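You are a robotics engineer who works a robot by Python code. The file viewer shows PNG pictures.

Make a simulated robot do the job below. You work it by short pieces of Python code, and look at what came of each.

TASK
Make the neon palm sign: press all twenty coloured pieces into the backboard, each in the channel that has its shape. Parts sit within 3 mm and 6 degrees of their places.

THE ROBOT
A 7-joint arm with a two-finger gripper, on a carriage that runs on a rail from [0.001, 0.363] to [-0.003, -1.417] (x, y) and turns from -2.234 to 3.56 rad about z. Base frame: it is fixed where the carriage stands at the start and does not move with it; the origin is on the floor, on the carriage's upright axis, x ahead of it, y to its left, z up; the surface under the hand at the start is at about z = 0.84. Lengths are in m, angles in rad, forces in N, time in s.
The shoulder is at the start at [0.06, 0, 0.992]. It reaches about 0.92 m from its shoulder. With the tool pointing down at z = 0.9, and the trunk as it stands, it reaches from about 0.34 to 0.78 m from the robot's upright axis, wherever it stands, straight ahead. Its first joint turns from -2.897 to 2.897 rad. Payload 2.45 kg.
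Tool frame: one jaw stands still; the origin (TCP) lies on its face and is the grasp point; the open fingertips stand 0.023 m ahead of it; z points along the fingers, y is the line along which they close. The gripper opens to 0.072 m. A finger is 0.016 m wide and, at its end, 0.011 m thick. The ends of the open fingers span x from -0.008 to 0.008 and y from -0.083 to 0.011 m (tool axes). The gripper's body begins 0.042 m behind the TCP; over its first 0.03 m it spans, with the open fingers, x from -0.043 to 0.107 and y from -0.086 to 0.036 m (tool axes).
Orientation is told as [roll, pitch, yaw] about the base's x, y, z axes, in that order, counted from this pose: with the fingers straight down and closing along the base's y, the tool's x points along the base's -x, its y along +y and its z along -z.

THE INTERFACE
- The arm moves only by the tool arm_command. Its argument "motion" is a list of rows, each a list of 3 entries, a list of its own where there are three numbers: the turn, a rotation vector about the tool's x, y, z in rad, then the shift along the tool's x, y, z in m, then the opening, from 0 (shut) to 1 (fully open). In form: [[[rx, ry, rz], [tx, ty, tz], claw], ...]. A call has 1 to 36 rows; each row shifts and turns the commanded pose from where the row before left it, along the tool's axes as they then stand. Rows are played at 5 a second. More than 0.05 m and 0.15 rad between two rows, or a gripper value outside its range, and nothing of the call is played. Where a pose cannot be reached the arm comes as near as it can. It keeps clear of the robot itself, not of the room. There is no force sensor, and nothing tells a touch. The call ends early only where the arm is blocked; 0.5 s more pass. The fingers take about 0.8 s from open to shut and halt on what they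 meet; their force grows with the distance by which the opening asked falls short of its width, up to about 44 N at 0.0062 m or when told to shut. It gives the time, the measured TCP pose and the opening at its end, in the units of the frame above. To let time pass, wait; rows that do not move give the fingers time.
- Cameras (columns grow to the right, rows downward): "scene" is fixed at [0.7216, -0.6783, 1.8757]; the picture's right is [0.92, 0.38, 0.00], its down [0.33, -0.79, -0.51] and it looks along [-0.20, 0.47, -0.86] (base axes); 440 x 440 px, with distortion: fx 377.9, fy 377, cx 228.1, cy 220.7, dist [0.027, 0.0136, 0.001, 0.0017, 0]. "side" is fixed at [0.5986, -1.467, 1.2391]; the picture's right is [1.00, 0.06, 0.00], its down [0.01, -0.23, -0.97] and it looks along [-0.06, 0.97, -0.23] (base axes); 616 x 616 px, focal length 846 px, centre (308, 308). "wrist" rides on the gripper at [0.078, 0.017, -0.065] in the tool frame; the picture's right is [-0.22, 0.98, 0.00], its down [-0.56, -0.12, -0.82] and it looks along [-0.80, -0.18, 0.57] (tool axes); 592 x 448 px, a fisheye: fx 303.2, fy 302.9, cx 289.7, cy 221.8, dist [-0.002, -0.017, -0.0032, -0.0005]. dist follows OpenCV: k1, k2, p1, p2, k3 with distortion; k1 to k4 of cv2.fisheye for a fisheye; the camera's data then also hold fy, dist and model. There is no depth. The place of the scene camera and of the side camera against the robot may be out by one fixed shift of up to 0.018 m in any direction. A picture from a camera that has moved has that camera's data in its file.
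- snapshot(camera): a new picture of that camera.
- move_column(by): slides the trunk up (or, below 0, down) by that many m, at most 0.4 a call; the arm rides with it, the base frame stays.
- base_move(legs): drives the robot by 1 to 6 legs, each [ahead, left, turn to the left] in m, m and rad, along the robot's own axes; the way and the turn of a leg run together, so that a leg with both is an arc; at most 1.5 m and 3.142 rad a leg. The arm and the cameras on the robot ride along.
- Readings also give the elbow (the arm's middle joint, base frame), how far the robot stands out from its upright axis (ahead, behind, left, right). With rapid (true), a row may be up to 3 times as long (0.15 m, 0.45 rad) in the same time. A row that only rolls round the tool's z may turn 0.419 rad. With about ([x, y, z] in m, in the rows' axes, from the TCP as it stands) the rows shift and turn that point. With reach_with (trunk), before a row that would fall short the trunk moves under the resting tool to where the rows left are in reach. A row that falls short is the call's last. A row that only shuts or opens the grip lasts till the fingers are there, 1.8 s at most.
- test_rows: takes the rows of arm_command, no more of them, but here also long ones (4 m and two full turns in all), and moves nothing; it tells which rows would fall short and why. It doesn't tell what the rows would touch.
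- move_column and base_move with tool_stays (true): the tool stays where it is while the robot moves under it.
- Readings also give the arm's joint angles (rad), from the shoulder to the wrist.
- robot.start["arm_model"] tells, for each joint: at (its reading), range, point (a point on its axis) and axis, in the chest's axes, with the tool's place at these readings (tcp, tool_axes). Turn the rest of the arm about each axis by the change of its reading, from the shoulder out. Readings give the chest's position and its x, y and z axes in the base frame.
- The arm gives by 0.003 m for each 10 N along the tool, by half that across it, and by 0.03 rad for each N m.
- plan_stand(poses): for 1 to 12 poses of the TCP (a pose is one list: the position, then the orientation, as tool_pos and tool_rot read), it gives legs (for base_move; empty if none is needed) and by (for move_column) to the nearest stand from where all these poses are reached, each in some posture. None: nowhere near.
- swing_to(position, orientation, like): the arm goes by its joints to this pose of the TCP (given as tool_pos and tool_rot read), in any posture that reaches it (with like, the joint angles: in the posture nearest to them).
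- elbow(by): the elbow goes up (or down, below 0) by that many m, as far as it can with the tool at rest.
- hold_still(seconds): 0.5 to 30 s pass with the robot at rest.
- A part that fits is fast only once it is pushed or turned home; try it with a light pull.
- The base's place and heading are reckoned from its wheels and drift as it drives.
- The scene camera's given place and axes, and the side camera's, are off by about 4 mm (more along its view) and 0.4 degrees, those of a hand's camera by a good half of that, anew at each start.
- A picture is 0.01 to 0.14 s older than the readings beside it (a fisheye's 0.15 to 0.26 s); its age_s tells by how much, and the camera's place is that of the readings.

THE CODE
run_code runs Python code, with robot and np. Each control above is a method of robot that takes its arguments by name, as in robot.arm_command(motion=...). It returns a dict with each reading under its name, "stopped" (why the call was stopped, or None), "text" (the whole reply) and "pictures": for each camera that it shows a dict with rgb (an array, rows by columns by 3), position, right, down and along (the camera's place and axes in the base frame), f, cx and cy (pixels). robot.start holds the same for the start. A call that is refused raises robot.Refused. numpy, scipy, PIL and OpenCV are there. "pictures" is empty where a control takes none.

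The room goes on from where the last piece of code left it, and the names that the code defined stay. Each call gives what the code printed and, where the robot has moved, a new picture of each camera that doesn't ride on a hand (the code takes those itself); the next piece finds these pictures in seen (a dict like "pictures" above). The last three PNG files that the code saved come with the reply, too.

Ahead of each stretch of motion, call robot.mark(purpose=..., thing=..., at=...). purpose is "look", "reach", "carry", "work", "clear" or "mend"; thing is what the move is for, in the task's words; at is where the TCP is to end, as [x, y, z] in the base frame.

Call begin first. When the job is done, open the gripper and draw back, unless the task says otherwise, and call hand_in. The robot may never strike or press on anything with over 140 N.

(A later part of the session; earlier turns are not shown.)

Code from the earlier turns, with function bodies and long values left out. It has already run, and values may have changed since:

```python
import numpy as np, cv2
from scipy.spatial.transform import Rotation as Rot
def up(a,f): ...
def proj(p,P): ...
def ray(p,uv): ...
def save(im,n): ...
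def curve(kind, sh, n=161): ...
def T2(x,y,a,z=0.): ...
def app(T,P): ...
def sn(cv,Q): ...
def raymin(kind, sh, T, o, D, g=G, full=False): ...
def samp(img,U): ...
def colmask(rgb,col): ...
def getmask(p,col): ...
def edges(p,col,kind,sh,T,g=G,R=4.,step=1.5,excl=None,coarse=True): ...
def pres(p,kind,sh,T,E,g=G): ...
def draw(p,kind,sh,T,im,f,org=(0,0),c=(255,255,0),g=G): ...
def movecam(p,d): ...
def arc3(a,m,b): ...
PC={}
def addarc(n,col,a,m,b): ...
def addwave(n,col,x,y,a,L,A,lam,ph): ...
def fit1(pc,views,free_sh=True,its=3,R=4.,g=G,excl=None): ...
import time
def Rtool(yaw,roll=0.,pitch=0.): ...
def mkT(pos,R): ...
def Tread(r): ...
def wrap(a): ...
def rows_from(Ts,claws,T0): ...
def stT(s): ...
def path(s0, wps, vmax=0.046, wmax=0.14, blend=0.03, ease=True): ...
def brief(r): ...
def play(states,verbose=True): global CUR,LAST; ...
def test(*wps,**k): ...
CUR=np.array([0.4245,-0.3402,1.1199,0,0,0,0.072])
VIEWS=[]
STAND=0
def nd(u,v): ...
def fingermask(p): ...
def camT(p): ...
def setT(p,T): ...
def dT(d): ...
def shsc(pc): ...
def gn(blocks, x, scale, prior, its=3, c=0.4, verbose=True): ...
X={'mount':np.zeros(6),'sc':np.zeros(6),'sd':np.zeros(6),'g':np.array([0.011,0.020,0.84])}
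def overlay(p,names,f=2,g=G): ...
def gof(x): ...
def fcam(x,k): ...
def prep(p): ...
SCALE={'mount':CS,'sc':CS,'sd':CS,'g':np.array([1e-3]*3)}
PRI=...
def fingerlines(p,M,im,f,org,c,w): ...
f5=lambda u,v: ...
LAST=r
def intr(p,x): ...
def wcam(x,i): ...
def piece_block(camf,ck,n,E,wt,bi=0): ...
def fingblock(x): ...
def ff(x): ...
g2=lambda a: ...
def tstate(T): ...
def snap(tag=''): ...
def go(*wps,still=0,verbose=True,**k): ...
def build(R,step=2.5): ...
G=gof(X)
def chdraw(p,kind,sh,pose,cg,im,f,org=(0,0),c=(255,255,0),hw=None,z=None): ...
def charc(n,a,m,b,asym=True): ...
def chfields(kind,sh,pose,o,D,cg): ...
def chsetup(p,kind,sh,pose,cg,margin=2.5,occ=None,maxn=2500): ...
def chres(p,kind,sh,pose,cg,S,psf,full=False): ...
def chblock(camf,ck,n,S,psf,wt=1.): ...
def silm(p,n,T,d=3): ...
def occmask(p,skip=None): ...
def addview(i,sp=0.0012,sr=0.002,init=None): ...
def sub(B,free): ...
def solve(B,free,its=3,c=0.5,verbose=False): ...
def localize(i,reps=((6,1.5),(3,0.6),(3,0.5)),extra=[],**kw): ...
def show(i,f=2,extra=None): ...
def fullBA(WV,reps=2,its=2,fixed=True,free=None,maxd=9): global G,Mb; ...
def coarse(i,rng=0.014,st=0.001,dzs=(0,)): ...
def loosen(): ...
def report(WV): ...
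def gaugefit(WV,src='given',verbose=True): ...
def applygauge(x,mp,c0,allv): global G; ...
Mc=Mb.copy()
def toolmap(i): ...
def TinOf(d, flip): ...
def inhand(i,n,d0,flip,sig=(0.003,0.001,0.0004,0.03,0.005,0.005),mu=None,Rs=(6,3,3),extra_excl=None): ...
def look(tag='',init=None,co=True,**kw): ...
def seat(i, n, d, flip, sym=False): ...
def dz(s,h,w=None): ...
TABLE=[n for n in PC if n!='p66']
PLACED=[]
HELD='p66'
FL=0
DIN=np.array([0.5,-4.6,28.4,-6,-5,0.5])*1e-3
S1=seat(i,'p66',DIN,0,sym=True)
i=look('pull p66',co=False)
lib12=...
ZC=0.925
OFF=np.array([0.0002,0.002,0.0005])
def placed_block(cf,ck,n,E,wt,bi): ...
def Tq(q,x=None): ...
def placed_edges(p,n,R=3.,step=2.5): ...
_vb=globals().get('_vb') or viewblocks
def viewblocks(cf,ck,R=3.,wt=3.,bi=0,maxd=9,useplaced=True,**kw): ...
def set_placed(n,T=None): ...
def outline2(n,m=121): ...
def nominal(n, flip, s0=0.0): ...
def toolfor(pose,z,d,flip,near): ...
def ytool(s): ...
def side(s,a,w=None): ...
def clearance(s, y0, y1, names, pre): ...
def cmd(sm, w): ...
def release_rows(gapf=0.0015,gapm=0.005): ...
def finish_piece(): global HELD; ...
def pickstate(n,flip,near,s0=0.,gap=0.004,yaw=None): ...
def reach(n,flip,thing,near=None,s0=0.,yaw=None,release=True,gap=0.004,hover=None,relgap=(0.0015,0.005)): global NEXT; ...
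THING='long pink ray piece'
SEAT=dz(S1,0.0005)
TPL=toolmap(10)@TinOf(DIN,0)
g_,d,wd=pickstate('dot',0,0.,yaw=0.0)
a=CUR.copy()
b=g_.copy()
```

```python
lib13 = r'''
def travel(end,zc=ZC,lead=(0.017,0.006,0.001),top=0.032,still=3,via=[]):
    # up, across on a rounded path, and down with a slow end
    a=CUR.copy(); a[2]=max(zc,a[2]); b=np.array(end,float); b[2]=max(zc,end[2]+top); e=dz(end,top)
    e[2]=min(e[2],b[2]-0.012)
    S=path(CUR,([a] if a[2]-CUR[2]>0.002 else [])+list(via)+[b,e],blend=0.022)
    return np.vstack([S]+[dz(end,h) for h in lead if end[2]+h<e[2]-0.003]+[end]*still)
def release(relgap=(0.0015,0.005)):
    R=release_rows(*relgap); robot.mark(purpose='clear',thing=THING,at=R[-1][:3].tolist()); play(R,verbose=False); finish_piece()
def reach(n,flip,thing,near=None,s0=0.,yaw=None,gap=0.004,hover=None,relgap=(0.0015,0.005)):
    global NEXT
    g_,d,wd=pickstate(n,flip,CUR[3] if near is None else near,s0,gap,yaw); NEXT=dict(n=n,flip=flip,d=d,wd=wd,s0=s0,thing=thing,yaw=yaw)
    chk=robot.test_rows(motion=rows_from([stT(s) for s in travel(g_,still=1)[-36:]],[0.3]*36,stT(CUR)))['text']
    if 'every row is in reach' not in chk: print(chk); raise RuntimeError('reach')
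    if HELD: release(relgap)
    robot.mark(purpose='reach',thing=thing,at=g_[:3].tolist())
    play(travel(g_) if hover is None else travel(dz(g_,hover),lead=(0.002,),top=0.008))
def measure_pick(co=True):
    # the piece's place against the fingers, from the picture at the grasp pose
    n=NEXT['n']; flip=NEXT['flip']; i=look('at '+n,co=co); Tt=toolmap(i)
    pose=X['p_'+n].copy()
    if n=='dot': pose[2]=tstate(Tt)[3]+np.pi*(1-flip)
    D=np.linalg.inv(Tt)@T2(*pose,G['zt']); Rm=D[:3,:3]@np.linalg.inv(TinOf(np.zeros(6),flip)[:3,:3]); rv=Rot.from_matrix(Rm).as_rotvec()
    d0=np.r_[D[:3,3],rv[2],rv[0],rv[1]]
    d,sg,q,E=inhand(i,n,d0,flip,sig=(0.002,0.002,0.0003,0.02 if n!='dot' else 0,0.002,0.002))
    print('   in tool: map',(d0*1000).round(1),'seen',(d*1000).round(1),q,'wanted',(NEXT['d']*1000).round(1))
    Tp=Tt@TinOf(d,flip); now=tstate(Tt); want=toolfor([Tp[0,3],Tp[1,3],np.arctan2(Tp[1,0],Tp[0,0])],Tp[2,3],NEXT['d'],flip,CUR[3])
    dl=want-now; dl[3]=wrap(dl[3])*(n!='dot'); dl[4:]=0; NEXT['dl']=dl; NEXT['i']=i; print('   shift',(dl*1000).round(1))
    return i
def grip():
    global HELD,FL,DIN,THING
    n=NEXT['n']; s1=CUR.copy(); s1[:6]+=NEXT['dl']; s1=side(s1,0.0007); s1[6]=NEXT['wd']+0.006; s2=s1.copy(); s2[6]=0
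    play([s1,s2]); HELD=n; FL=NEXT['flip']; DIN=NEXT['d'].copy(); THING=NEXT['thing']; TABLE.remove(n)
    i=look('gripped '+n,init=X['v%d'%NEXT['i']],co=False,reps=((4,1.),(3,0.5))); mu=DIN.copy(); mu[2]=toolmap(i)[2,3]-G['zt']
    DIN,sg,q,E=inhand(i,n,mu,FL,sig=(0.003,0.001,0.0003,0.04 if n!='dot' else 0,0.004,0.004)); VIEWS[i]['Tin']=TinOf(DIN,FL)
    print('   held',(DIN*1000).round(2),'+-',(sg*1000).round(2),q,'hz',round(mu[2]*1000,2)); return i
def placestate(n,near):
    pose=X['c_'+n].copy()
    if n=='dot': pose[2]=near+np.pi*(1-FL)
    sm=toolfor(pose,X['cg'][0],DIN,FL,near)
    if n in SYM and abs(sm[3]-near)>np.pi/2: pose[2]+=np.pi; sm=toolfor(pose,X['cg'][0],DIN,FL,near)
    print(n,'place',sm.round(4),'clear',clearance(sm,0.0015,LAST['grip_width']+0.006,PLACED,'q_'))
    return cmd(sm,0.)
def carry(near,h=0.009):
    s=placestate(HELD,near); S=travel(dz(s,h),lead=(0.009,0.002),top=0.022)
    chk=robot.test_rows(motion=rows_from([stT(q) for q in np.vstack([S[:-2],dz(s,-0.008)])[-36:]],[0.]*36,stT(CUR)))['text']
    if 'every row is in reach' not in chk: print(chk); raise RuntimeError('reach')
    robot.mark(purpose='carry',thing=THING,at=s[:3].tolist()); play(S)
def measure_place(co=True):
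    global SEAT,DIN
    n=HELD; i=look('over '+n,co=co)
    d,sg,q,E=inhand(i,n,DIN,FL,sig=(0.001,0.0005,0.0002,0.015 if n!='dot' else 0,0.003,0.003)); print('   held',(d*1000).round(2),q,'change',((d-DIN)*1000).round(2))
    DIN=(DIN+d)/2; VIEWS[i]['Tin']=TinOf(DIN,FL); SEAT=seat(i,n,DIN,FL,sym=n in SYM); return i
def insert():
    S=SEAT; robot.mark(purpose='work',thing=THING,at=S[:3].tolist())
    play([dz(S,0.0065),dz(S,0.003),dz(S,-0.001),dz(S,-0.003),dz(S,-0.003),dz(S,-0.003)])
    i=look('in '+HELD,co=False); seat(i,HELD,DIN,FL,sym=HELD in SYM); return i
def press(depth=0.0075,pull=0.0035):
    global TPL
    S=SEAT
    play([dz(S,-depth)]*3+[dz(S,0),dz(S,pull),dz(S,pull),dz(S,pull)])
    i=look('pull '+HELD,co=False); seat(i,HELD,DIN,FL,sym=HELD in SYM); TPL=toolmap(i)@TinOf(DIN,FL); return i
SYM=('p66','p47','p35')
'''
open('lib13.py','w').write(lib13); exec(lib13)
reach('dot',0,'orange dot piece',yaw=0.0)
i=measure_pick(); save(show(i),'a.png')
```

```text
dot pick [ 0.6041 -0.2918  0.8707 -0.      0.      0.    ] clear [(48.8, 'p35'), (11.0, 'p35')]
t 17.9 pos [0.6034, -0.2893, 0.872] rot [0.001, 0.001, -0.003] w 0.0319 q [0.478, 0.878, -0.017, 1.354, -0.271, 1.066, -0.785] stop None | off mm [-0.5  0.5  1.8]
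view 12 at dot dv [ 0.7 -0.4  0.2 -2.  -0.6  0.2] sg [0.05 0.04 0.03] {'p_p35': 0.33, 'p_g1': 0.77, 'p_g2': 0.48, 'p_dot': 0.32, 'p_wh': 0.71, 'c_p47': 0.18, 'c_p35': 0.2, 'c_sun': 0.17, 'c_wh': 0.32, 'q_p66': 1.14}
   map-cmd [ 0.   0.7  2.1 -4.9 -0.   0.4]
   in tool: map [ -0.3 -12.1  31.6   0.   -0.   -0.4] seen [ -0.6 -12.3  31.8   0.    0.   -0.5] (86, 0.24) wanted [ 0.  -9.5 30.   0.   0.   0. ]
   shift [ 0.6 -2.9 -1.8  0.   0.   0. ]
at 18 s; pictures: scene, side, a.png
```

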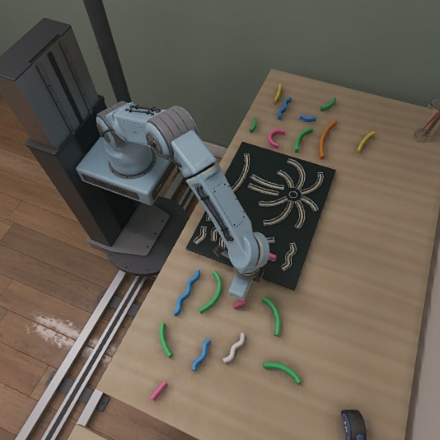

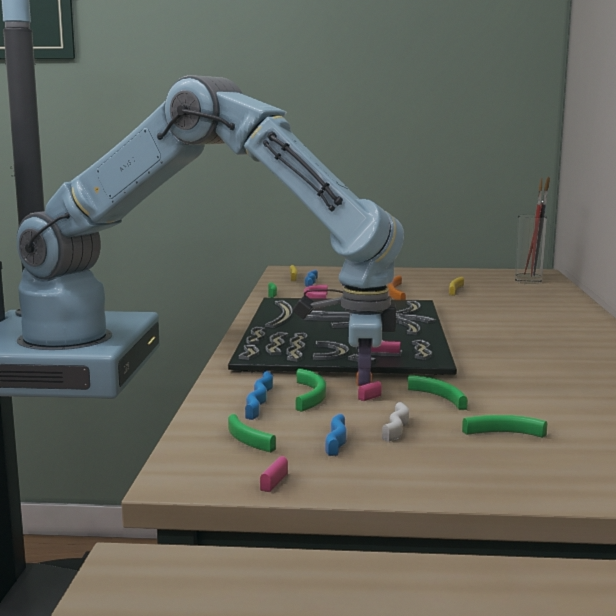

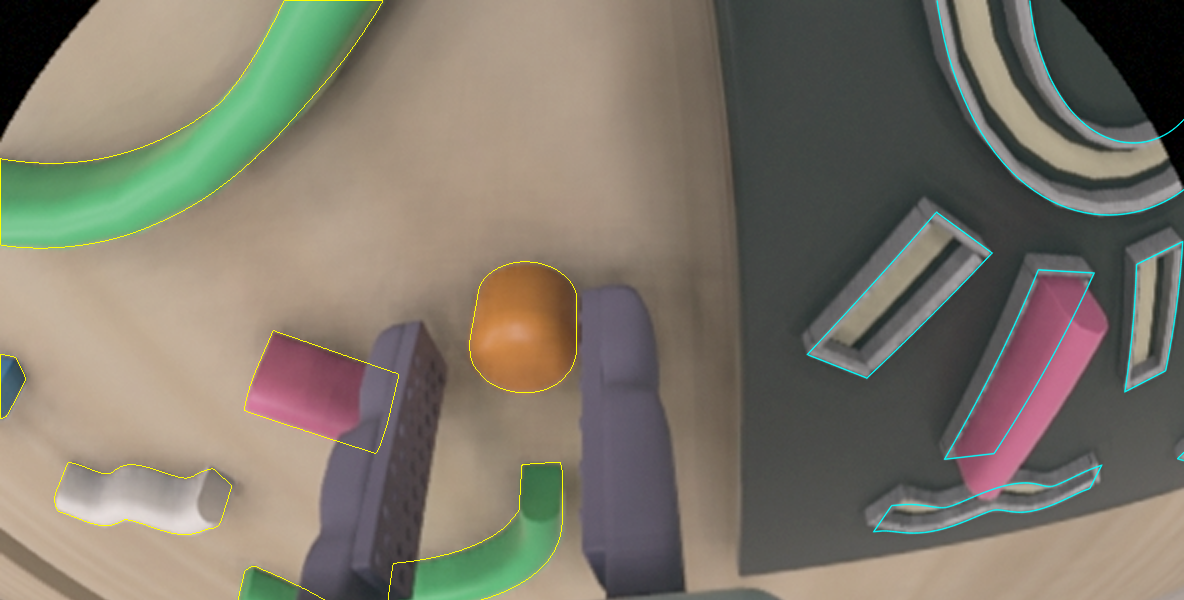

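```python
def fit_placed(n,views,free_z=True):
    old=PRI['q_'+n]; PRI['q_'+n]=(old[0],np.array([1e-3,1e-3,0.02*(n!='dot'),0.002*free_z,0.02*free_z,0]))
    for R in (4,3):
        B=[]
        for i in views:
            p=wcam(X,i) if not isinstance(i,dict) else i; E=placed_edges(p,n,R=R,step=1.5)
            if len(E)>8: B.append(placed_block(lambda x,p=p:p,[],n,E,2.,0))
        if not B: PRI['q_'+n]=old; return None
        sg,allr=solve(B,['q_'+n],its=3,c=0.5)
    PRI['q_'+n]=old; q=X['q_'+n]
    print('   seated',n,'off',((q-np.r_[X['c_'+n],0,0,0])*1000).round(2),'+-',(sg['q_'+n]*1000).round(2)[:5],[(len(r),round(float(np.sqrt(np.mean(r**2))),2)) for r in allr])
print(X['q_p66']-np.r_[X['c_p66'],0,0,0]); fit_placed('p66',[12])
i=grip(); im1=show(i)
carry(0.3); i=measure_place(); save(np.vstack([im1,show(i)]),'a.png')
```

```text
[-0.00005142 -0.0000898  -0.00502482  0.          0.          0.        ]
   seated p66 off [ -0.16  -0.2  -17.57   0.82  -7.12   0.  ] +- [0.17 0.13 3.29 0.1  2.64] [(84, 0.14)]
t 18.8 pos [0.6045, -0.2913, 0.8716] rot [-0.001, 0.001, -0.003] w 0.0186 q [0.482, 0.881, -0.017, 1.351, -0.271, 1.066, -0.787] stop None | off mm [-0.   0.7  3.3]
view 13 gripped dot dv [ 2.   1.1  0.5 -1.4 -7.1 -2.7] sg [0.06 0.04 0.03] {'p_p35': 0.25, 'p_g1': 0.73, 'p_g2': 0.5, 'p_wh': 0.91, 'c_p47': 0.34, 'c_p35': 0.3, 'c_sun': 0.18, 'c_wh': 0.48, 'q_p66': 1.27}
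   map-cmd [-0.4  1.   1.9 -7.3 -7.6  3.4]
   held [ 0.15 -9.25 29.78  0.    0.51 -0.3 ] +- [0.2  0.11 0.21 0.   3.86 3.9 ] (82, 0.32) hz 29.54
dot place [0.6362 0.0571 0.8843 0.3    0.     0.    ] clear [(238.5, 'p66'), (204.9, 'p66')]
t 22.1 pos [0.6363, 0.0553, 0.8929] rot [0.005, 0.0, 0.301] w 0.0187 q [-0.059, 0.768, 0.058, 1.517, -0.314, 1.004, -0.438] stop None | off mm [0.3 0.2 0.1]
view 14 over dot dv [ 1.5 -0.6 -0.2 -3.1  0.3  0. ] sg [0.05 0.04 0.05] {'p_isl': 0.23, 'p_y2': 0.54, 'c_g1': 0.26, 'c_g2': 0.21, 'c_g3': 0.15, 'c_g4': 0.15, 'c_g5': 0.19, 'c_g6': 0.16, 'c_g7': 0.28, 'c_dot': 0.27, 'c_wh': 0.26}
   map-cmd [ 0.4  1.   0.6  0.6  4.5 -2.3]
   held [ 0.21 -8.75 29.85  0.    1.19 -0.11] (56, 0.3) change [0.06 0.5  0.07 0.   0.68 0.19]
   piece to channel: dx -0.14 dy 0.64 dz -9.04 mm, turn 0.0 mrad; tilt [-2.5 -3.7]
at 22 s; pictures: scene, side, a.png
```

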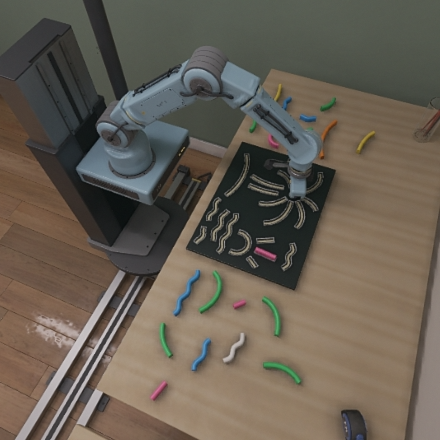

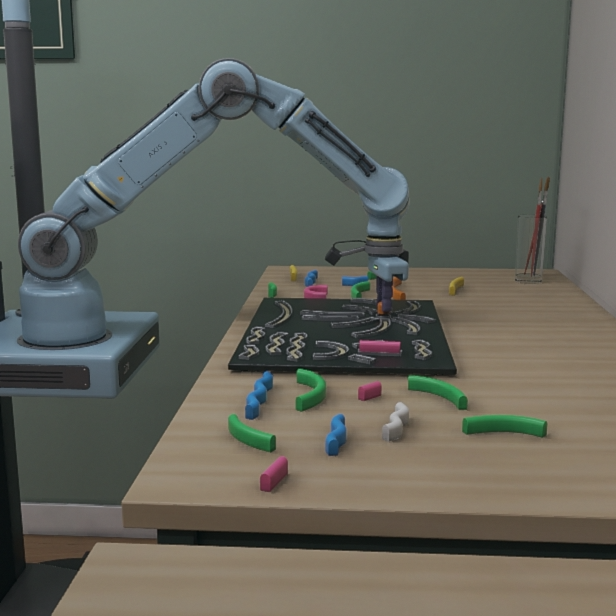

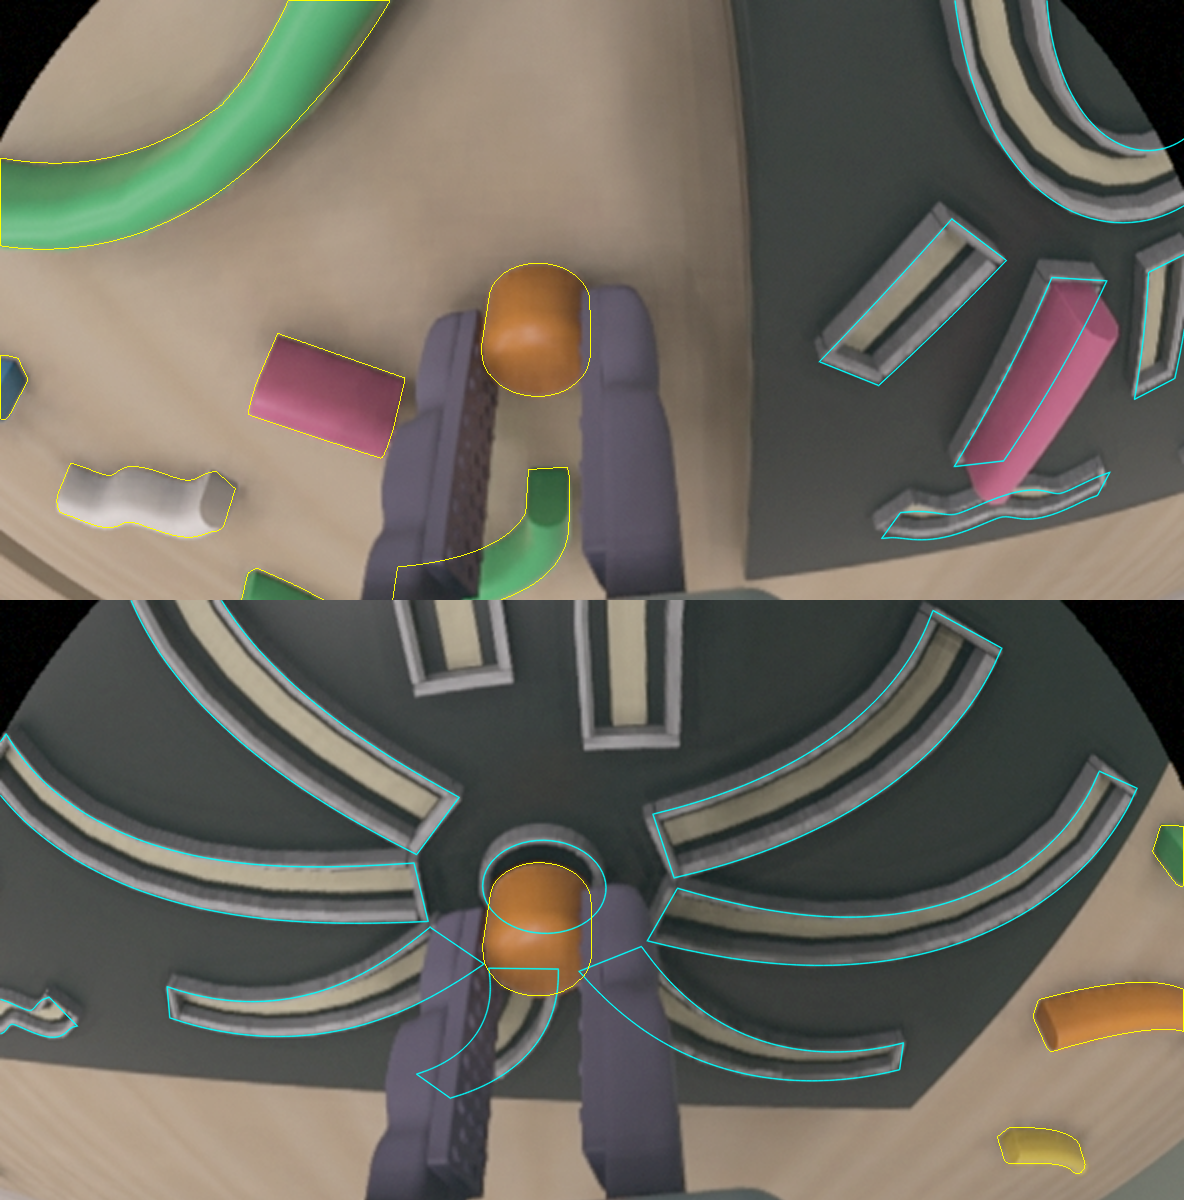

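```python
src=open('lib.py').read().replace("""        bad=th>1.45
        x[bad]=1e3; y[bad]=1e3""","""        bad=th>1.35
        x[bad]=(X[:,0]/r*1.25)[bad]; y[bad]=(X[:,1]/r*1.25)[bad]"""); open('lib.py','w').write(src); exec(src)
lib14=r'''
from numpy.polynomial import legendre as LG
_curve=globals().get('_curve') or curve
def curve(kind,sh,n=161):
    if kind!='gen': return _curve(kind,sh,n)
    s=np.linspace(-sh[0]/2,sh[0]/2,n); u=np.linspace(-1,1,n); th=LG.legval(u,np.r_[0,sh[1:]])
    tm=(th[1:]+th[:-1])/2; c=np.concatenate([[[0,0]],np.cumsum(np.stack([np.cos(tm),np.sin(tm)],1)*(s[1]-s[0]),0)]); c-=c[n//2]
    return c,th,s
def shsc(pc): return np.array({'arc':[1e-3,0.5,0.5,0.5][:len(pc['sh'])],'wave':[1e-3,3e-4,1e-3,0.05],'dot':[1e-3],'gen':[1e-3]+[0.03]*(len(pc['sh'])-1)}[pc['kind']])
def togen(n,order=9,sig=0.15):
    c,th,s=curve(PC[n]['kind'],X['s_'+n],201); u=s/s[-1]; co=LG.legfit(u,th,order); mid=np.array([np.interp(0,s,c[:,0]),np.interp(0,s,c[:,1])])
    for pre in ('p_','c_'):
        X[pre+n][:2]=app(T2(*X[pre+n]),np.r_[mid,0])[:2]; X[pre+n][2]+=co[0]
    X['s_'+n]=np.r_[2*s[-1],co[1:]]; PC[n]['kind']='gen'; PC[n]['sh']=X['s_'+n]; SCALE['s_'+n]=shsc(PC[n]); PRI['s_'+n]=(X['s_'+n].copy(),np.r_[0.03,np.ones(order)*sig])
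def loosen():
    for n in PC:
        for pre in ('p_','c_'): PRI[pre+n]=(X[pre+n].copy(),np.array([0.1,0.1,0.3 if n!='dot' else 0]))
def fullBA(WV,reps=2,its=2,names=None,maxd=0.6,glob=('g','cg','bias','psfw'),verbose=True,maxn=900):
    global G
    for rep in range(reps):
        B=[];tags=[]
        for i in WV:
            b_,t_=viewblocks(lambda x,i=i:wcam(x,i),['v%d'%i],maxd=maxd,maxn=maxn); B+=b_; tags+=[(i,t) for t in t_]
        fr=sorted({k for b_ in B for k in b_[0] if k[0]=='v' or k in glob or (k[1]=='_' and (names is None or k[2:] in names))})
        old={k:PRI[k] for k in fr if k[1]=='_' and k[0] in 'pc'}
        for k in old: PRI[k]=(X[k].copy(),np.array([0.002,0.002,0.03*(k[2:]!='dot')]))
        sg,allr=solve(B,fr,its=its,c=0.5,verbose=verbose); G=gof(X); PRI.update(old)
    return sg,tags,allr
'''
open('lib14.py','w').write(lib14); exec(lib14)
togen('wh'); loosen()
PRI['q_p66']=(X['q_p66'].copy(),np.array([5e-4,5e-4,0.02,0.001,0,0])); X['q_p66'][4]=0
before={k:v.copy() for k,v in X.items()}
t0=time.time(); sg,tags,allr=fullBA([0,1,3,4,6,7,8,9,12,14],reps=3); print(time.time()-t0)
for n in PC: print(n,((X['c_'+n]-before['c_'+n])*1000).round(1),X['s_'+n].round(4),((X['p_'+n]-before['p_'+n])*1000).round(1))
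print(X['g'],X['cg'],X['bias'],X['q_p66']-np.r_[X['c_p66'],0,0,0])
print([(t,round(float(np.sqrt(np.mean(r**2))),2)) for t,r in zip(tags,allr) if t[0] in (12,14)])
x_,mp,c0=gaugefit([0,3,4,6,7,8,9,12,14])
SEAT=seat(14,'dot',DIN,FL)
save(np.vstack([show(8),show(14)]),'a.png')
```

```text
Traceback (most recent call last):
  File "code40", line 38, in <module>
    t0=time.time(); sg,tags,allr=fullBA([0,1,3,4,6,7,8,9,12,14],reps=3); print(time.time()-t0)
                                 ~~~~~~^^^^^^^^^^^^^^^^^^^^^^^^^^^^^^^^
IndexError: string index out of range
at 22 s; pictures: none, as the robot has not moved
```

```python
lib14=lib14.replace("k[1]=='_'","k[1:2]=='_'"); open('lib14.py','w').write(lib14); exec(lib14)
t0=time.time(); sg,tags,allr=fullBA([0,1,3,4,6,7,8,9,12,14],reps=3); print(time.time()-t0)
for n in PC: print(n,((X['c_'+n]-before['c_'+n])*1000).round(1),X['s_'+n].round(4),((X['p_'+n]-before['p_'+n])*1000).round(1))
print(X['g'],X['cg'],X['bias'],X['q_p66']-np.r_[X['c_p66'],0,0,0])
print([(t,round(float(np.sqrt(np.mean(r**2))),2)) for t,r in zip(tags,allr) if t[0] in (12,14)])
x_,mp,c0=gaugefit([0,3,4,6,7,8,9,12,14])
SEAT=seat(14,'dot',DIN,FL)
save(np.vstack([show(8),show(14)]),'a.png')
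```

```text
it 0 n 137324 med 0.065 step 2.965
it 1 n 137324 med 0.063 step 1.053
it 0 n 136960 med 0.063 step 1.061
it 1 n 136960 med 0.062 step 0.991
it 0 n 136878 med 0.063 step 1.504
it 1 n 136878 med 0.063 step 0.47
49.960901498794556
p66 [0.3 0.2 0.2] [0.0619 0.    ] [-0.  -0.   0.1]
p47 [0.1 0.2 0.5] [0.0477 0.    ] [ 0.1 -0.4 -4.3]
p35 [ 0.3  0.1 -0.2] [0.0337 0.    ] [ 0.2 -0.1 -5. ]
g1 [ 0.6 -0.8 -2. ] [ 0.1405 13.4521  6.0901 -1.6131] [0.  0.  0.4]
g2 [ 0.3 -0.9 -3.8] [ 0.1149 12.0558  4.5227 -1.8591] [ 0.5 -0.   0.6]
g3 [ 0.3  0.1 -2.4] [ 0.1016 12.0067 -5.3714 -1.7076] [ 0.7 -0.3 -2.5]
g4 [ 0.2  0.3 -2.7] [ 0.09    9.612  -3.9815 -1.5258] [-0.1 -0.1 -1.5]
g5 [0.2 0.2 2.3] [ 0.1273 10.2053 -4.6907 -1.5092] [0. 0. 0.]
g6 [ 0.8  0.2 -3.8] [ 0.063  16.9127  0.804  -0.4952] [0. 0. 0.]
g7 [ 1.1  0.1 -7.1] [ 0.0779 12.9059  5.1676 -3.2816] [0. 0. 0.]
sun [0.2 0.2 1.2] [ 0.1253 27.9176] [0.2 1.2 0.3]
isl [0.1 0.1 0.1] [ 0.1921  5.0565 -0.0043 -0.4818] [ 0.3 -0.4 -6.4]
y1 [0.4 0.5 2.2] [ 0.0959  3.3199 -1.5914 -0.6988] [0. 0. 0.]
y2 [0.4 0.  4.2] [ 0.1117  4.164  -1.3283 -3.1701] [-0.2 -0.2 -3.5]
dot [-0.1 -0.3  0. ] [0.0107] [ 0.3 -0.   0. ]
b146 [ 0.1  0.1 -0.3] [ 0.1402  0.0045  0.0561 -1.5677] [-0.  -0.1 -0.5]
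b88 [ 0.   0.1 -0. ] [ 0.0836  0.0046  0.0562 -1.5593] [ 0.3 -0.2 -0.1]
wh [  0.6  -0.1 -15.9] [ 0.0915  0.3678  0.0182  0.5927  0.0626 -0.8525  0.0016  0.2623 -0.0077 -0.046 ] [1.  0.1 4.7]
b120 [ 0.  -0.   0.1] [ 0.1107  0.0045  0.0563 -1.5849] [0. 0. 0.]
b58 [-0.   0.2 -0.4] [ 0.0557  0.0048  0.0597 -1.583 ] [0. 0. 0.]
[0.01162656 0.01966664 0.8407852 ] [0.8545806  0.00392323 0.006542   0.00855627 0.00314008 0.00502004 0.0086381  0.0001364 ] [-0.1758488 -0.        -0.       ] [-0.00055073 -0.00047521 -0.01171878  0.00103432  0.          0.        ]
[((12, 'p_p35'), 0.2), ((12, 'p_g1'), 0.7), ((12, 'p_g2'), 0.48), ((12, 'p_dot'), 0.27), ((12, 'p_wh'), 0.54), ((12, 'c_p47'), 0.17), ((12, 'c_p35'), 0.2), ((12, 'c_sun'), 0.15), ((12, 'c_wh'), 0.24), ((12, 'q_p66'), 0.21), ((14, 'p_isl'), 0.13), ((14, 'p_y2'), 0.18), ((14, 'c_g1'), 0.23), ((14, 'c_g2'), 0.2), ((14, 'c_g3'), 0.16), ((14, 'c_g4'), 0.14), ((14, 'c_g5'), 0.17), ((14, 'c_g6'), 0.13), ((14, 'c_g7'), 0.19), ((14, 'c_y1'), 0.2), ((14, 'c_y2'), 0.16), ((14, 'c_dot'), 0.16), ((14, 'c_wh'), 0.19)]
given [-2.74 -0.18 -0.72 -3.51 -1.19 -1.83 -2.78 -3.53 -0.09  4.44 -4.38]
[[ 0.2 -0.5 -0.  -0.4  0.1  0.8]
 [-0.5 -0.1 -0.   0.6  1.5  1.2]
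 [ 0.1  0.6  0.2  0.1 -1.  -0.8]
 [-0.2 -0.6 -0.8  0.7  3.9 -0.1]
 [-0.6  0.2  1.   1.   0.7 -2.1]
 [ 0.6  1.   0.2  1.3 -0.4  0.4]
 [-0.5  0.3 -0.8 -0.6 -0.9 -0.4]
 [ 0.1 -0.5 -0.1 -1.7 -0.4  0.3]
 [ 0.6 -0.4  0.3 -1.1 -3.   0.2]]
   piece to channel: dx -0.79 dy -0.01 dz -8.88 mm, turn 0.0 mrad; tilt [-0.7 -1.3]
at 22 s; pictures: a.png
```

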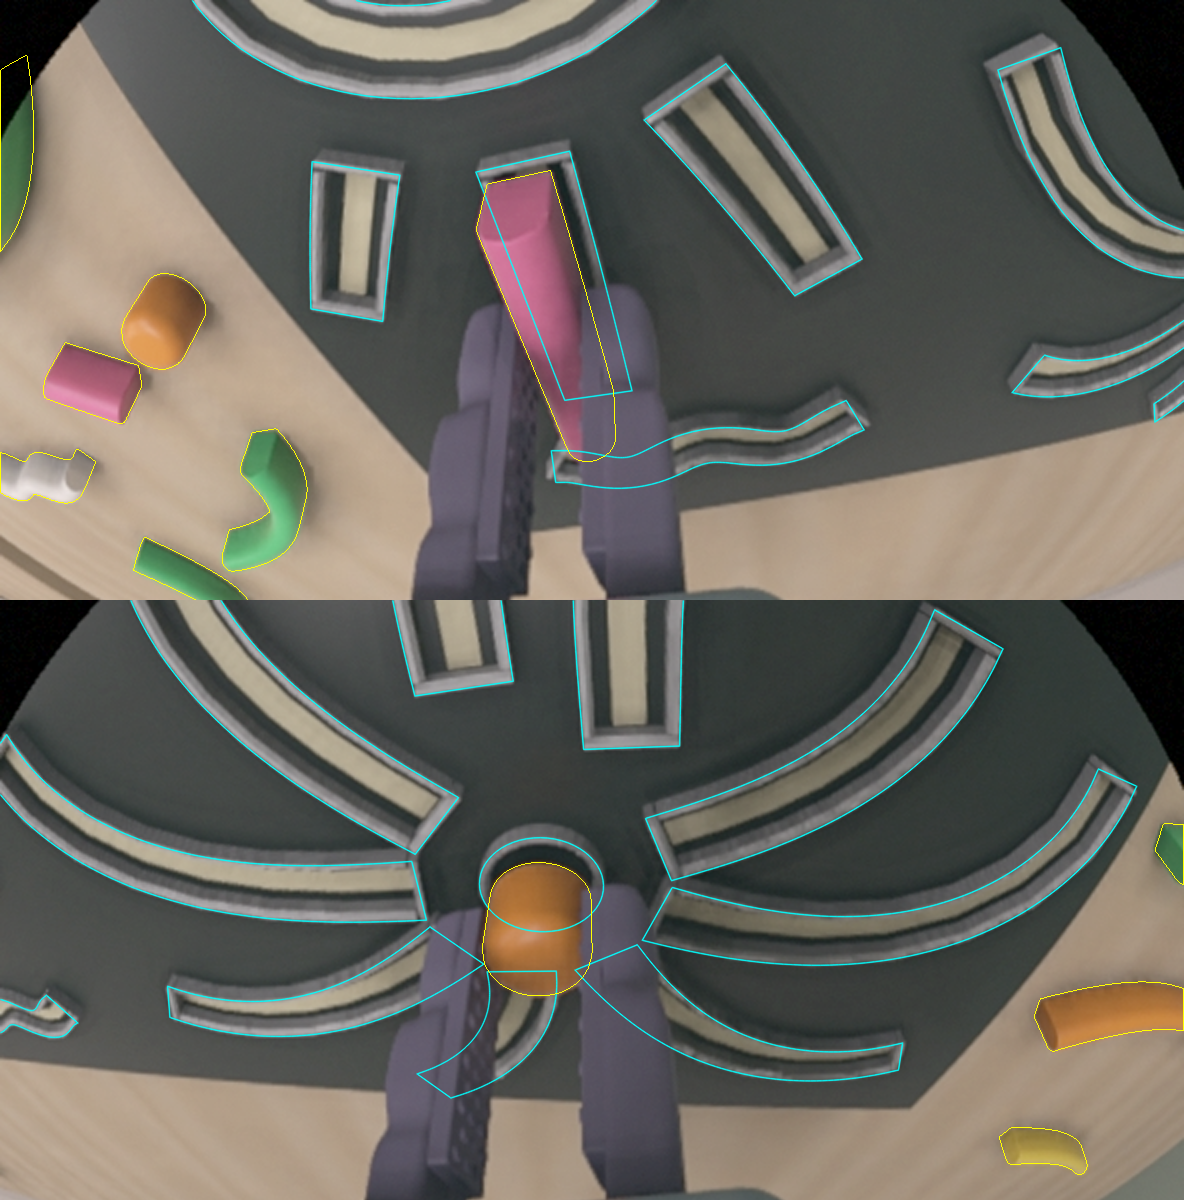

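```python
DIN[1]=-0.00875; SEAT=seat(14,'dot',DIN,FL)
i=insert(); save(show(i),'a.png')
```

```text
piece to channel: dx -0.72 dy -0.25 dz -8.88 mm, turn 0.0 mrad; tilt [-0.7 -1.3]
t 23.4 pos [0.6355, 0.0544, 0.8842] rot [0.002, -0.002, 0.3] w 0.0187 q [-0.063, 0.78, 0.054, 1.527, -0.309, 0.977, -0.426] stop None | off mm [ 0.3 -0.4  3.3]
view 15 in dot dv [ 1.6  1.4  0.3 -1.4 -4.1  0.2] sg [0.03 0.03 0.04] {'p_isl': 0.16, 'p_y2': 0.18, 'c_g1': 0.21, 'c_g2': 0.19, 'c_g3': 0.16, 'c_g4': 0.14, 'c_g5': 0.19, 'c_g6': 0.21, 'c_g7': 0.21, 'c_y1': 0.2, 'c_y2': 0.16}
   map-cmd [ 0.8  1.8  3.7 -3.4 -0.8 -1.6]
   piece to channel: dx 0.16 dy -0.30 dz -0.26 mm, turn 0.0 mrad; tilt [-1.8  1.6]
at 23 s; pictures: scene, side, a.png
```

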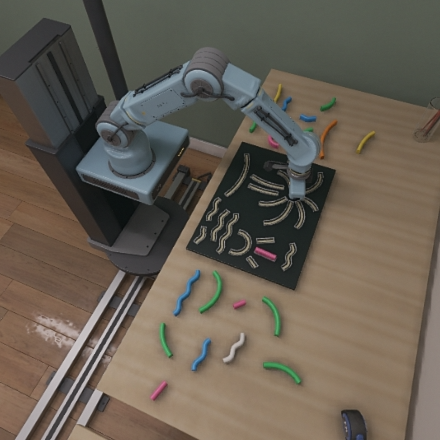

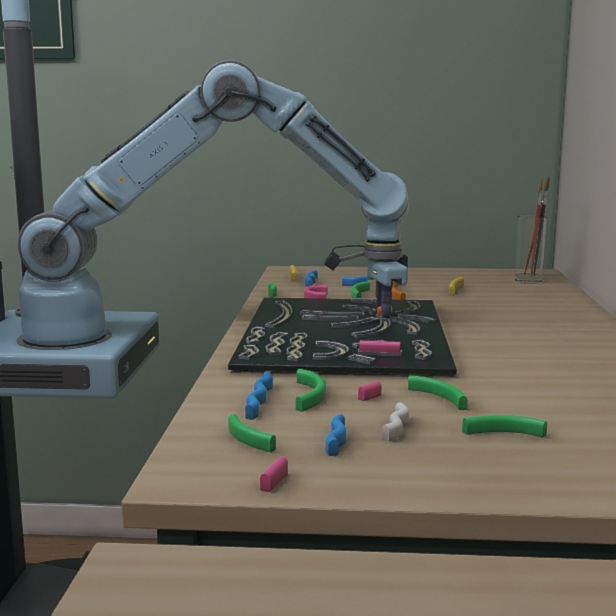

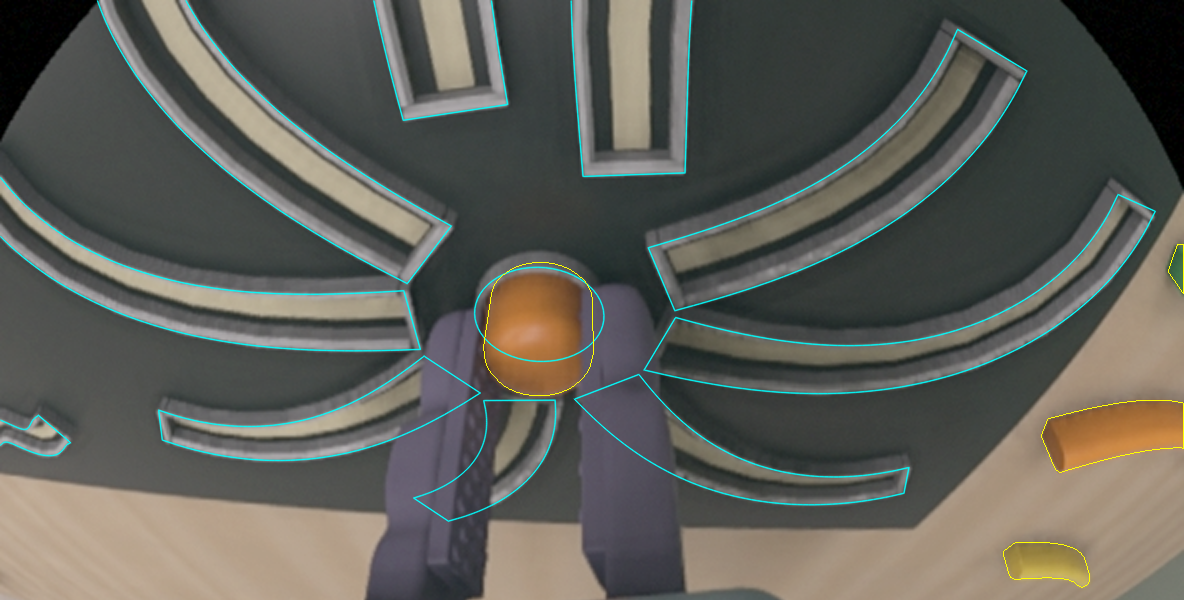

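```python
i=press()
```

```text
t 24.9 pos [0.6357, 0.0541, 0.8846] rot [0.002, 0.0, 0.3] w 0.0186 q [-0.061, 0.777, 0.056, 1.529, -0.309, 0.977, -0.428] stop None | off mm [ 0.5 -0.7 -2.8]
view 16 pull dot dv [ 1.7  1.3  0.2 -2.1 -4.4 -0.7] sg [0.03 0.03 0.04] {'p_isl': 0.13, 'p_y2': 0.2, 'c_g1': 0.21, 'c_g2': 0.19, 'c_g3': 0.17, 'c_g4': 0.15, 'c_g5': 0.2, 'c_g6': 0.21, 'c_g7': 0.19, 'c_y1': 0.2, 'c_y2': 0.16}
   map-cmd [ 1.   1.5 -2.5 -2.8 -1.  -1.8]
   piece to channel: dx -0.06 dy -0.01 dz -0.59 mm, turn 0.0 mrad; tilt [-2.   1.8]
at 25 s; pictures: scene, side
```

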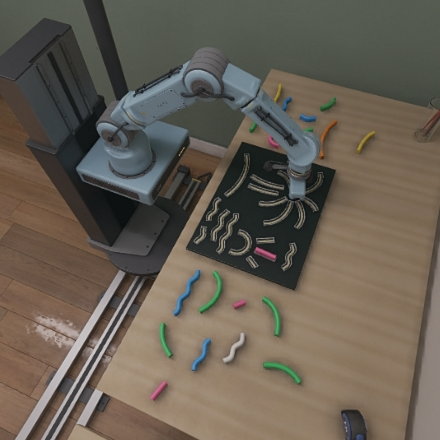

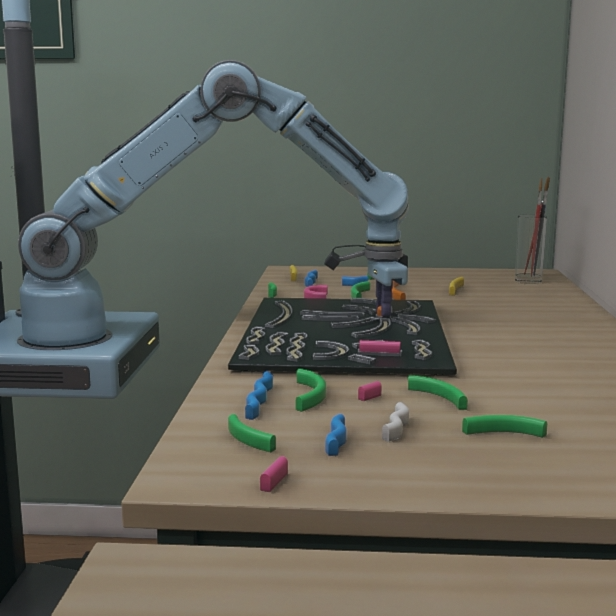

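```python
OFF=np.array([0.0005,0.0014,0.001]); WD=NEXT['wd']
lib15=r'''
def release_rows(gapf=0.0015,gapm=0.004):
    w=max(LAST['grip_width']+0.001,WD); s=SEAT.copy()
    return [dz(s,0.0005,w+0.002),side(dz(s,0.0008),gapf,w+gapf+gapm),side(dz(s,0.004),gapf,w+gapf+gapm)]
def measure_place(co=True):
    global SEAT,DIN,WD
    n=HELD; i=look('over '+n,co=co); WD=NEXT['wd']
    d,sg,q,E=inhand(i,n,DIN,FL,sig=(0.001,0.0007,0.0002,0.015 if n!='dot' else 0,0.003,0.003)); print('   held',(d*1000).round(2),q,'change',((d-DIN)*1000).round(2))
    DIN=0.3*DIN+0.7*d; VIEWS[i]['Tin']=TinOf(DIN,FL); SEAT=seat(i,n,DIN,FL,sym=n in SYM); return i
'''
open('lib15.py','w').write(lib15); exec(lib15)
order=['p35','g4','b146','g1','b88','wh','p47','g3','g2','sun','g6','b120','b58','g7','y1','g5','isl','y2']
done=['p66','dot']; tb=[n for n in TABLE]
for n in order:
    tb.remove(n)
    for flip in (0,1):
        d,wd=nominal(n,flip); a_=toolfor(X['p_'+n],G['zt'],d,flip,0); b_=toolfor(X['c_'+n],X['cg'][0],d,flip,0)
        print(n,flip,'pick',a_[[0,1,3]].round(3),clearance(a_,0.004,wd+0.007,tb,'p_'),'place',b_[[0,1,3]].round(3),clearance(b_,0.0015,wd+0.004,done,'c_'))
    done.append(n)
reach('p35',0,'short pink ray piece')
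i=measure_pick(); save(show(i),'a.png')
```

```text
p35 0 pick [ 0.609 -0.353  0.807] [(39.9, 'g1'), (54.2, 'g2')] place [ 0.598 -0.231  2.547] [(34.6, 'p66'), (10.8, 'p66')]
p35 1 pick [ 0.616 -0.359 -2.334] [(54.2, 'g2'), (36.9, 'g1')] place [ 0.604 -0.223 -0.594] [(14.1, 'p66'), (34.6, 'p66')]
g4 0 pick [ 0.461 -0.526  2.306] [(68.6, 'b146'), (49.4, 'b146')] place [ 0.594 -0.013 -2.518] [(57.1, 'dot'), (52.8, 'dot')]
g4 1 pick [ 0.468 -0.52  -0.836] [(51.5, 'b146'), (68.4, 'b146')] place [ 0.588 -0.005  0.623] [(52.8, 'dot'), (57.0, 'dot')]
b146 0 pick [ 0.471 -0.38  -1.62 ] [(35.4, 'g1'), (58.5, 'g1')] place [ 0.506 -0.163 -1.569] [(79.5, 'p66'), (102.4, 'p35')]
b146 1 pick [ 0.46  -0.38   1.522] [(60.4, 'g1'), (31.9, 'g1')] place [ 0.494 -0.163  1.572] [(104.1, 'p35'), (75.7, 'p66')]
g1 0 pick [ 0.551 -0.352 -1.561] [(101.7, 'g2'), (115.7, 'b88')] place [ 0.643  0.147 -1.065] [(82.3, 'dot'), (70.0, 'dot')]
g1 1 pick [ 0.541 -0.352  1.581] [(115.8, 'b88'), (97.4, 'g2')] place [0.634 0.142 2.077] [(71.3, 'dot'), (82.1, 'dot')]
b88 0 pick [ 0.582 -0.517 -1.637] [(27.1, 'wh'), (52.9, 'wh')] place [ 0.434 -0.101 -1.564] [(43.1, 'b146'), (65.3, 'b146')]
b88 1 pick [ 0.571 -0.516  1.505] [(55.0, 'wh'), (22.7, 'wh')] place [ 0.423 -0.102  1.578] [(67.4, 'b146'), (39.5, 'b146')]
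wh 0 pick [ 0.649 -0.471 -1.795] [(57.4, 'g3'), (83.3, 'g3')] place [ 0.7   -0.168 -1.559] [(42.0, 'p66'), (14.3, 'p66')]
wh 1 pick [ 0.638 -0.469  1.347] [(85.8, 'g3'), (53.0, 'g3')] place [ 0.688 -0.169  1.583] [(17.5, 'p66'), (39.6, 'p66')]
p47 0 pick [ 0.506 -0.631  1.268] [(261.6, 'g3'), (242.9, 'g3')] place [ 0.615 -0.149 -2.687] [(17.6, 'p66'), (37.9, 'p66')]
p47 1 pick [ 0.514 -0.634 -1.873] [(245.5, 'g3'), (261.7, 'g3')] place [ 0.611 -0.141  0.454] [(37.9, 'p66'), (14.2, 'p66')]
g3 0 pick [ 0.775 -0.461 -0.002] [(56.4, 'g2'), (80.1, 'g2')] place [ 0.692 -0.014 -1.256] [(63.9, 'dot'), (50.6, 'g4')]
g3 1 pick [ 0.775 -0.471  3.139] [(80.4, 'g2'), (52.7, 'g2')] place [ 0.683 -0.017  1.886] [(52.9, 'g4'), (63.7, 'dot')]
g2 0 pick [ 0.719 -0.34  -0.923] [(563.1, 'isl'), (577.3, 'isl')] place [ 0.702  0.108 -1.944] [(45.6, 'g1'), (19.8, 'g1')]
g2 1 pick [ 0.711 -0.346  2.219] [(577.6, 'isl'), (560.7, 'isl')] place [0.693 0.111 1.197] [(23.3, 'g1'), (45.2, 'g1')]
sun 0 pick [0.479 0.273 1.567] [(45.8, 'g6'), (66.4, 'g5')] place [ 0.576 -0.183 -1.567] [(7.8, 'p66'), (31.2, 'p66')]
sun 1 pick [ 0.49   0.273 -1.575] [(70.8, 'g5'), (41.4, 'g6')] place [ 0.566 -0.183  1.575] [(32.2, 'p66'), (3.9, 'p66')]
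g6 0 pick [ 0.416  0.298 -1.457] [(77.9, 'b120'), (97.8, 'b120')] place [ 0.701  0.043 -0.459] [(25.1, 'g2'), (7.4, 'g3')]
g6 1 pick [0.407 0.296 1.685] [(98.2, 'b120'), (74.9, 'b120')] place [0.697 0.034 2.682] [(11.0, 'g3'), (23.9, 'g2')]
b120 0 pick [ 0.491  0.425 -1.614] [(46.2, 'y1'), (15.3, 'y1')] place [ 0.471 -0.148 -1.578] [(1.6, 'b146'), (12.7, 'b88')]
b120 1 pick [0.48  0.425 1.528] [(19.2, 'y1'), (44.2, 'y1')] place [ 0.46  -0.148  1.564] [(16.6, 'b88'), (0.0, 'b146')]
b58 0 pick [ 0.587  0.397 -2.916] [(27.1, 'g5'), (49.5, 'g7')] place [ 0.436 -0.202 -1.577] [(7.3, 'b120'), (28.8, 'b120')]
b58 1 pick [0.584 0.408 0.226] [(52.4, 'g7'), (22.8, 'g5')] place [ 0.425 -0.202  1.564] [(30.7, 'b120'), (3.8, 'b120')]
g7 0 pick [ 0.644  0.5   -2.044] [(64.1, 'isl'), (85.6, 'isl')] place [ 0.605  0.108 -0.683] [(22.8, 'g1'), (37.4, 'g1')]
g7 1 pick [0.635 0.505 1.097] [(86.0, 'isl'), (60.8, 'isl')] place [0.598 0.1   2.458] [(37.7, 'g1'), (19.9, 'g1')]
y1 0 pick [ 0.445  0.491 -1.449] [(193.4, 'g5'), (210.4, 'g5')] place [ 0.543  0.022 -3.094] [(27.0, 'g4'), (49.9, 'g4')]
y1 1 pick [0.435 0.49  1.693] [(210.5, 'g5'), (190.7, 'g5')] place [0.543 0.031 0.048] [(49.9, 'g4'), (23.1, 'g4')]
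g5 0 pick [0.578 0.3   1.452] [(77.1, 'isl'), (47.1, 'isl')] place [ 0.638 -0.046 -1.98 ] [(31.3, 'g3'), (24.6, 'g4')]
g5 1 pick [ 0.588  0.299 -1.69 ] [(51.4, 'isl'), (76.8, 'isl')] place [ 0.629 -0.042  1.161] [(28.1, 'g4'), (27.5, 'g3')]
isl 0 pick [0.656 0.332 1.569] [(129.6, 'y2'), (99.2, 'y2')] place [ 0.467  0.057 -1.563] [(21.4, 'y1'), (41.8, 'y1')]
isl 1 pick [ 0.665  0.332 -1.573] [(103.6, 'y2'), (129.5, 'y2')] place [0.457 0.057 1.578] [(41.9, 'y1'), (18.7, 'y1')]
y2 0 pick [0.794 0.367 1.296] [(9000.0, None), (9000.0, None)] place [0.545 0.052 3.105] [(5.9, 'y1'), (29.2, 'y1')]
y2 1 pick [ 0.803  0.365 -1.845] [(9000.0, None), (9000.0, None)] place [ 0.545  0.062 -0.037] [(29.3, 'y1'), (2.1, 'y1')]
p35 pick [ 0.6089 -0.3526  0.8708  0.8072  0.      0.    ] clear [(39.9, 'g1'), (54.2, 'g2')]
t 29.5 pos [0.6043, -0.3492, 0.8708] rot [-0.001, -0.001, 0.806] w 0.0232 q [0.651, 0.962, 0.161, 1.183, -0.48, 1.185, -1.606] stop None | off mm [-1.2  2.   1. ]
view 17 at p35 dv [ 1.   0.6  1.5 -3.5 -3.   1.1] sg [0.06 0.04 0.04] {'p_p35': 0.35, 'p_g1': 0.65, 'p_g2': 0.27, 'p_g3': 0.15, 'p_wh': 1.07, 'c_p35': 0.18, 'q_p66': 0.21}
   map-cmd [ 0.8  1.4  1.2 -2.6 -1.4 -1.1]
   in tool: map [ 0.2 -8.3 30.2 -2.6 -1.4  1.1] seen [ 0.3 -8.4 30.1 -3.7 -1.6  1. ] (84, 0.28) wanted [-0.  -4.6 30.   0.   0.   0. ]
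   shift [ 2.5 -2.8 -0.1  3.7  0.   0. ]
at 30 s; pictures: scene, side, a.png
```

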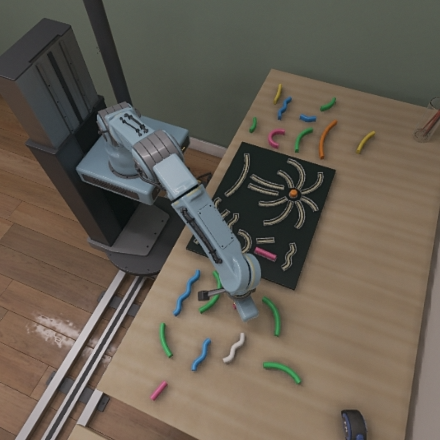

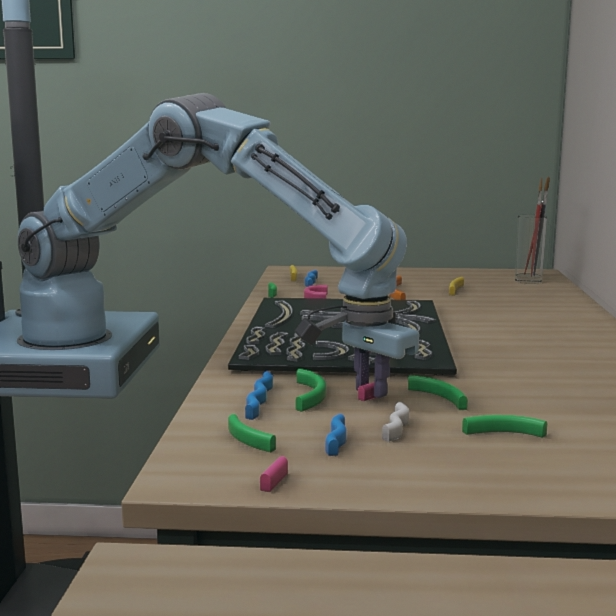

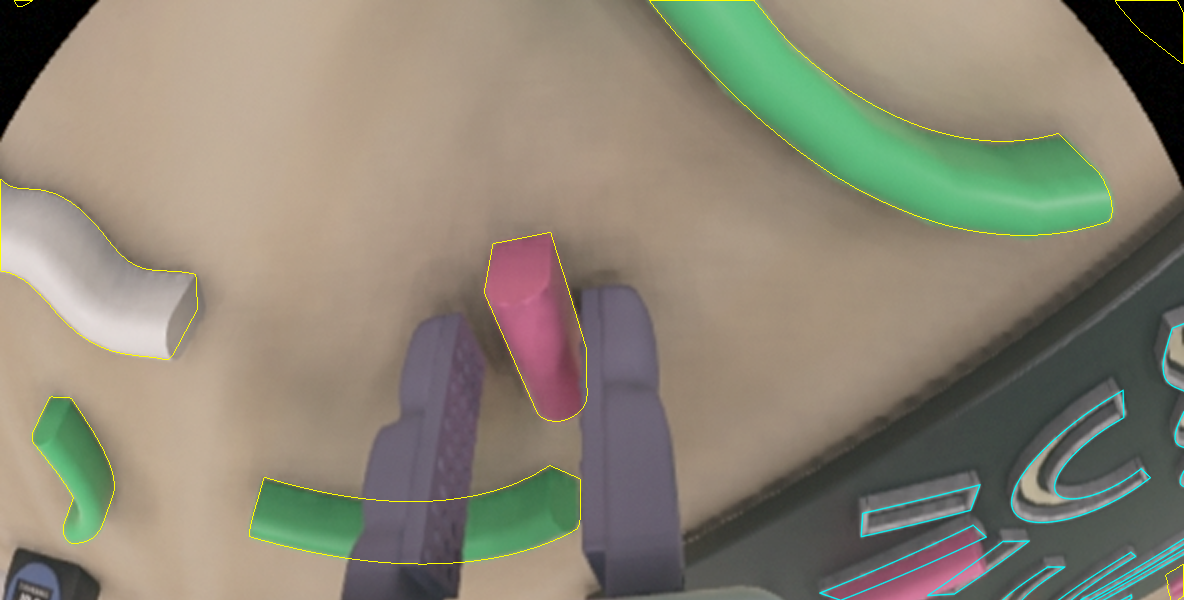

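```python
i=grip(); im1=show(i)
carry(-0.595); i=measure_place(); save(np.vstack([im1,show(i)]),'a.png')
```

```text
t 30.4 pos [0.6062, -0.3504, 0.8703] rot [-0.001, -0.001, 0.806] w 0.0109 q [0.651, 0.969, 0.161, 1.169, -0.482, 1.192, -1.611] stop None | off mm [-1.3  3.2  0.6]
view 18 gripped p35 dv [-0.1  0.9  2.  -3.1 -1.8 -0.4] sg [0.08 0.04 0.05] {'p_g1': 0.61, 'p_g2': 0.25, 'p_g3': 0.13, 'p_wh': 0.86, 'c_p35': 0.18, 'q_p66': 0.34}
   map-cmd [ 0.6  2.1  1.2 -7.  -2.5 -3. ]
   held [  0.75  -4.52  29.99 -24.97  -0.7   -0.23] +- [0.2  0.11 0.24 4.27 3.83 3.11] (58, 0.37) hz 30.1
p35 place [ 0.6042 -0.224   0.8846 -0.6194  0.      0.    ] clear [(14.4, 'p66'), (34.6, 'p66')]
t 34.1 pos [0.6027, -0.2237, 0.8925] rot [0.002, 0.002, -0.614] w 0.0109 q [0.288, 0.792, -0.171, 1.48, -0.119, 1.033, -0.171] stop None | off mm [-1.   1.7 -0.1]
view 19 over p35 dv [ 1.  -0.1  0.6  0.  -3.7 -0.6] sg [0.05 0.04 0.03] {'p_g1': 0.5, 'p_g2': 0.22, 'p_g4': 0.55, 'p_wh': 0.64, 'c_p47': 0.17, 'c_p35': 0.17, 'c_sun': 0.24, 'c_b146': 0.27, 'c_wh': 0.24, 'q_p66': 0.97}
   map-cmd [-0.5  1.6 -0.   1.2 -1.5  0.4]
   held [  0.8   -4.72  29.95 -12.88  -1.22  -0.83] (52, 0.44) change [ 0.05 -0.2  -0.04 12.1  -0.52 -0.6 ]
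   piece to channel: dx 1.13 dy -0.06 dz -8.00 mm, turn 7.3 mrad; tilt [-0.3  0.4]
at 34 s; pictures: scene, side, a.png
```

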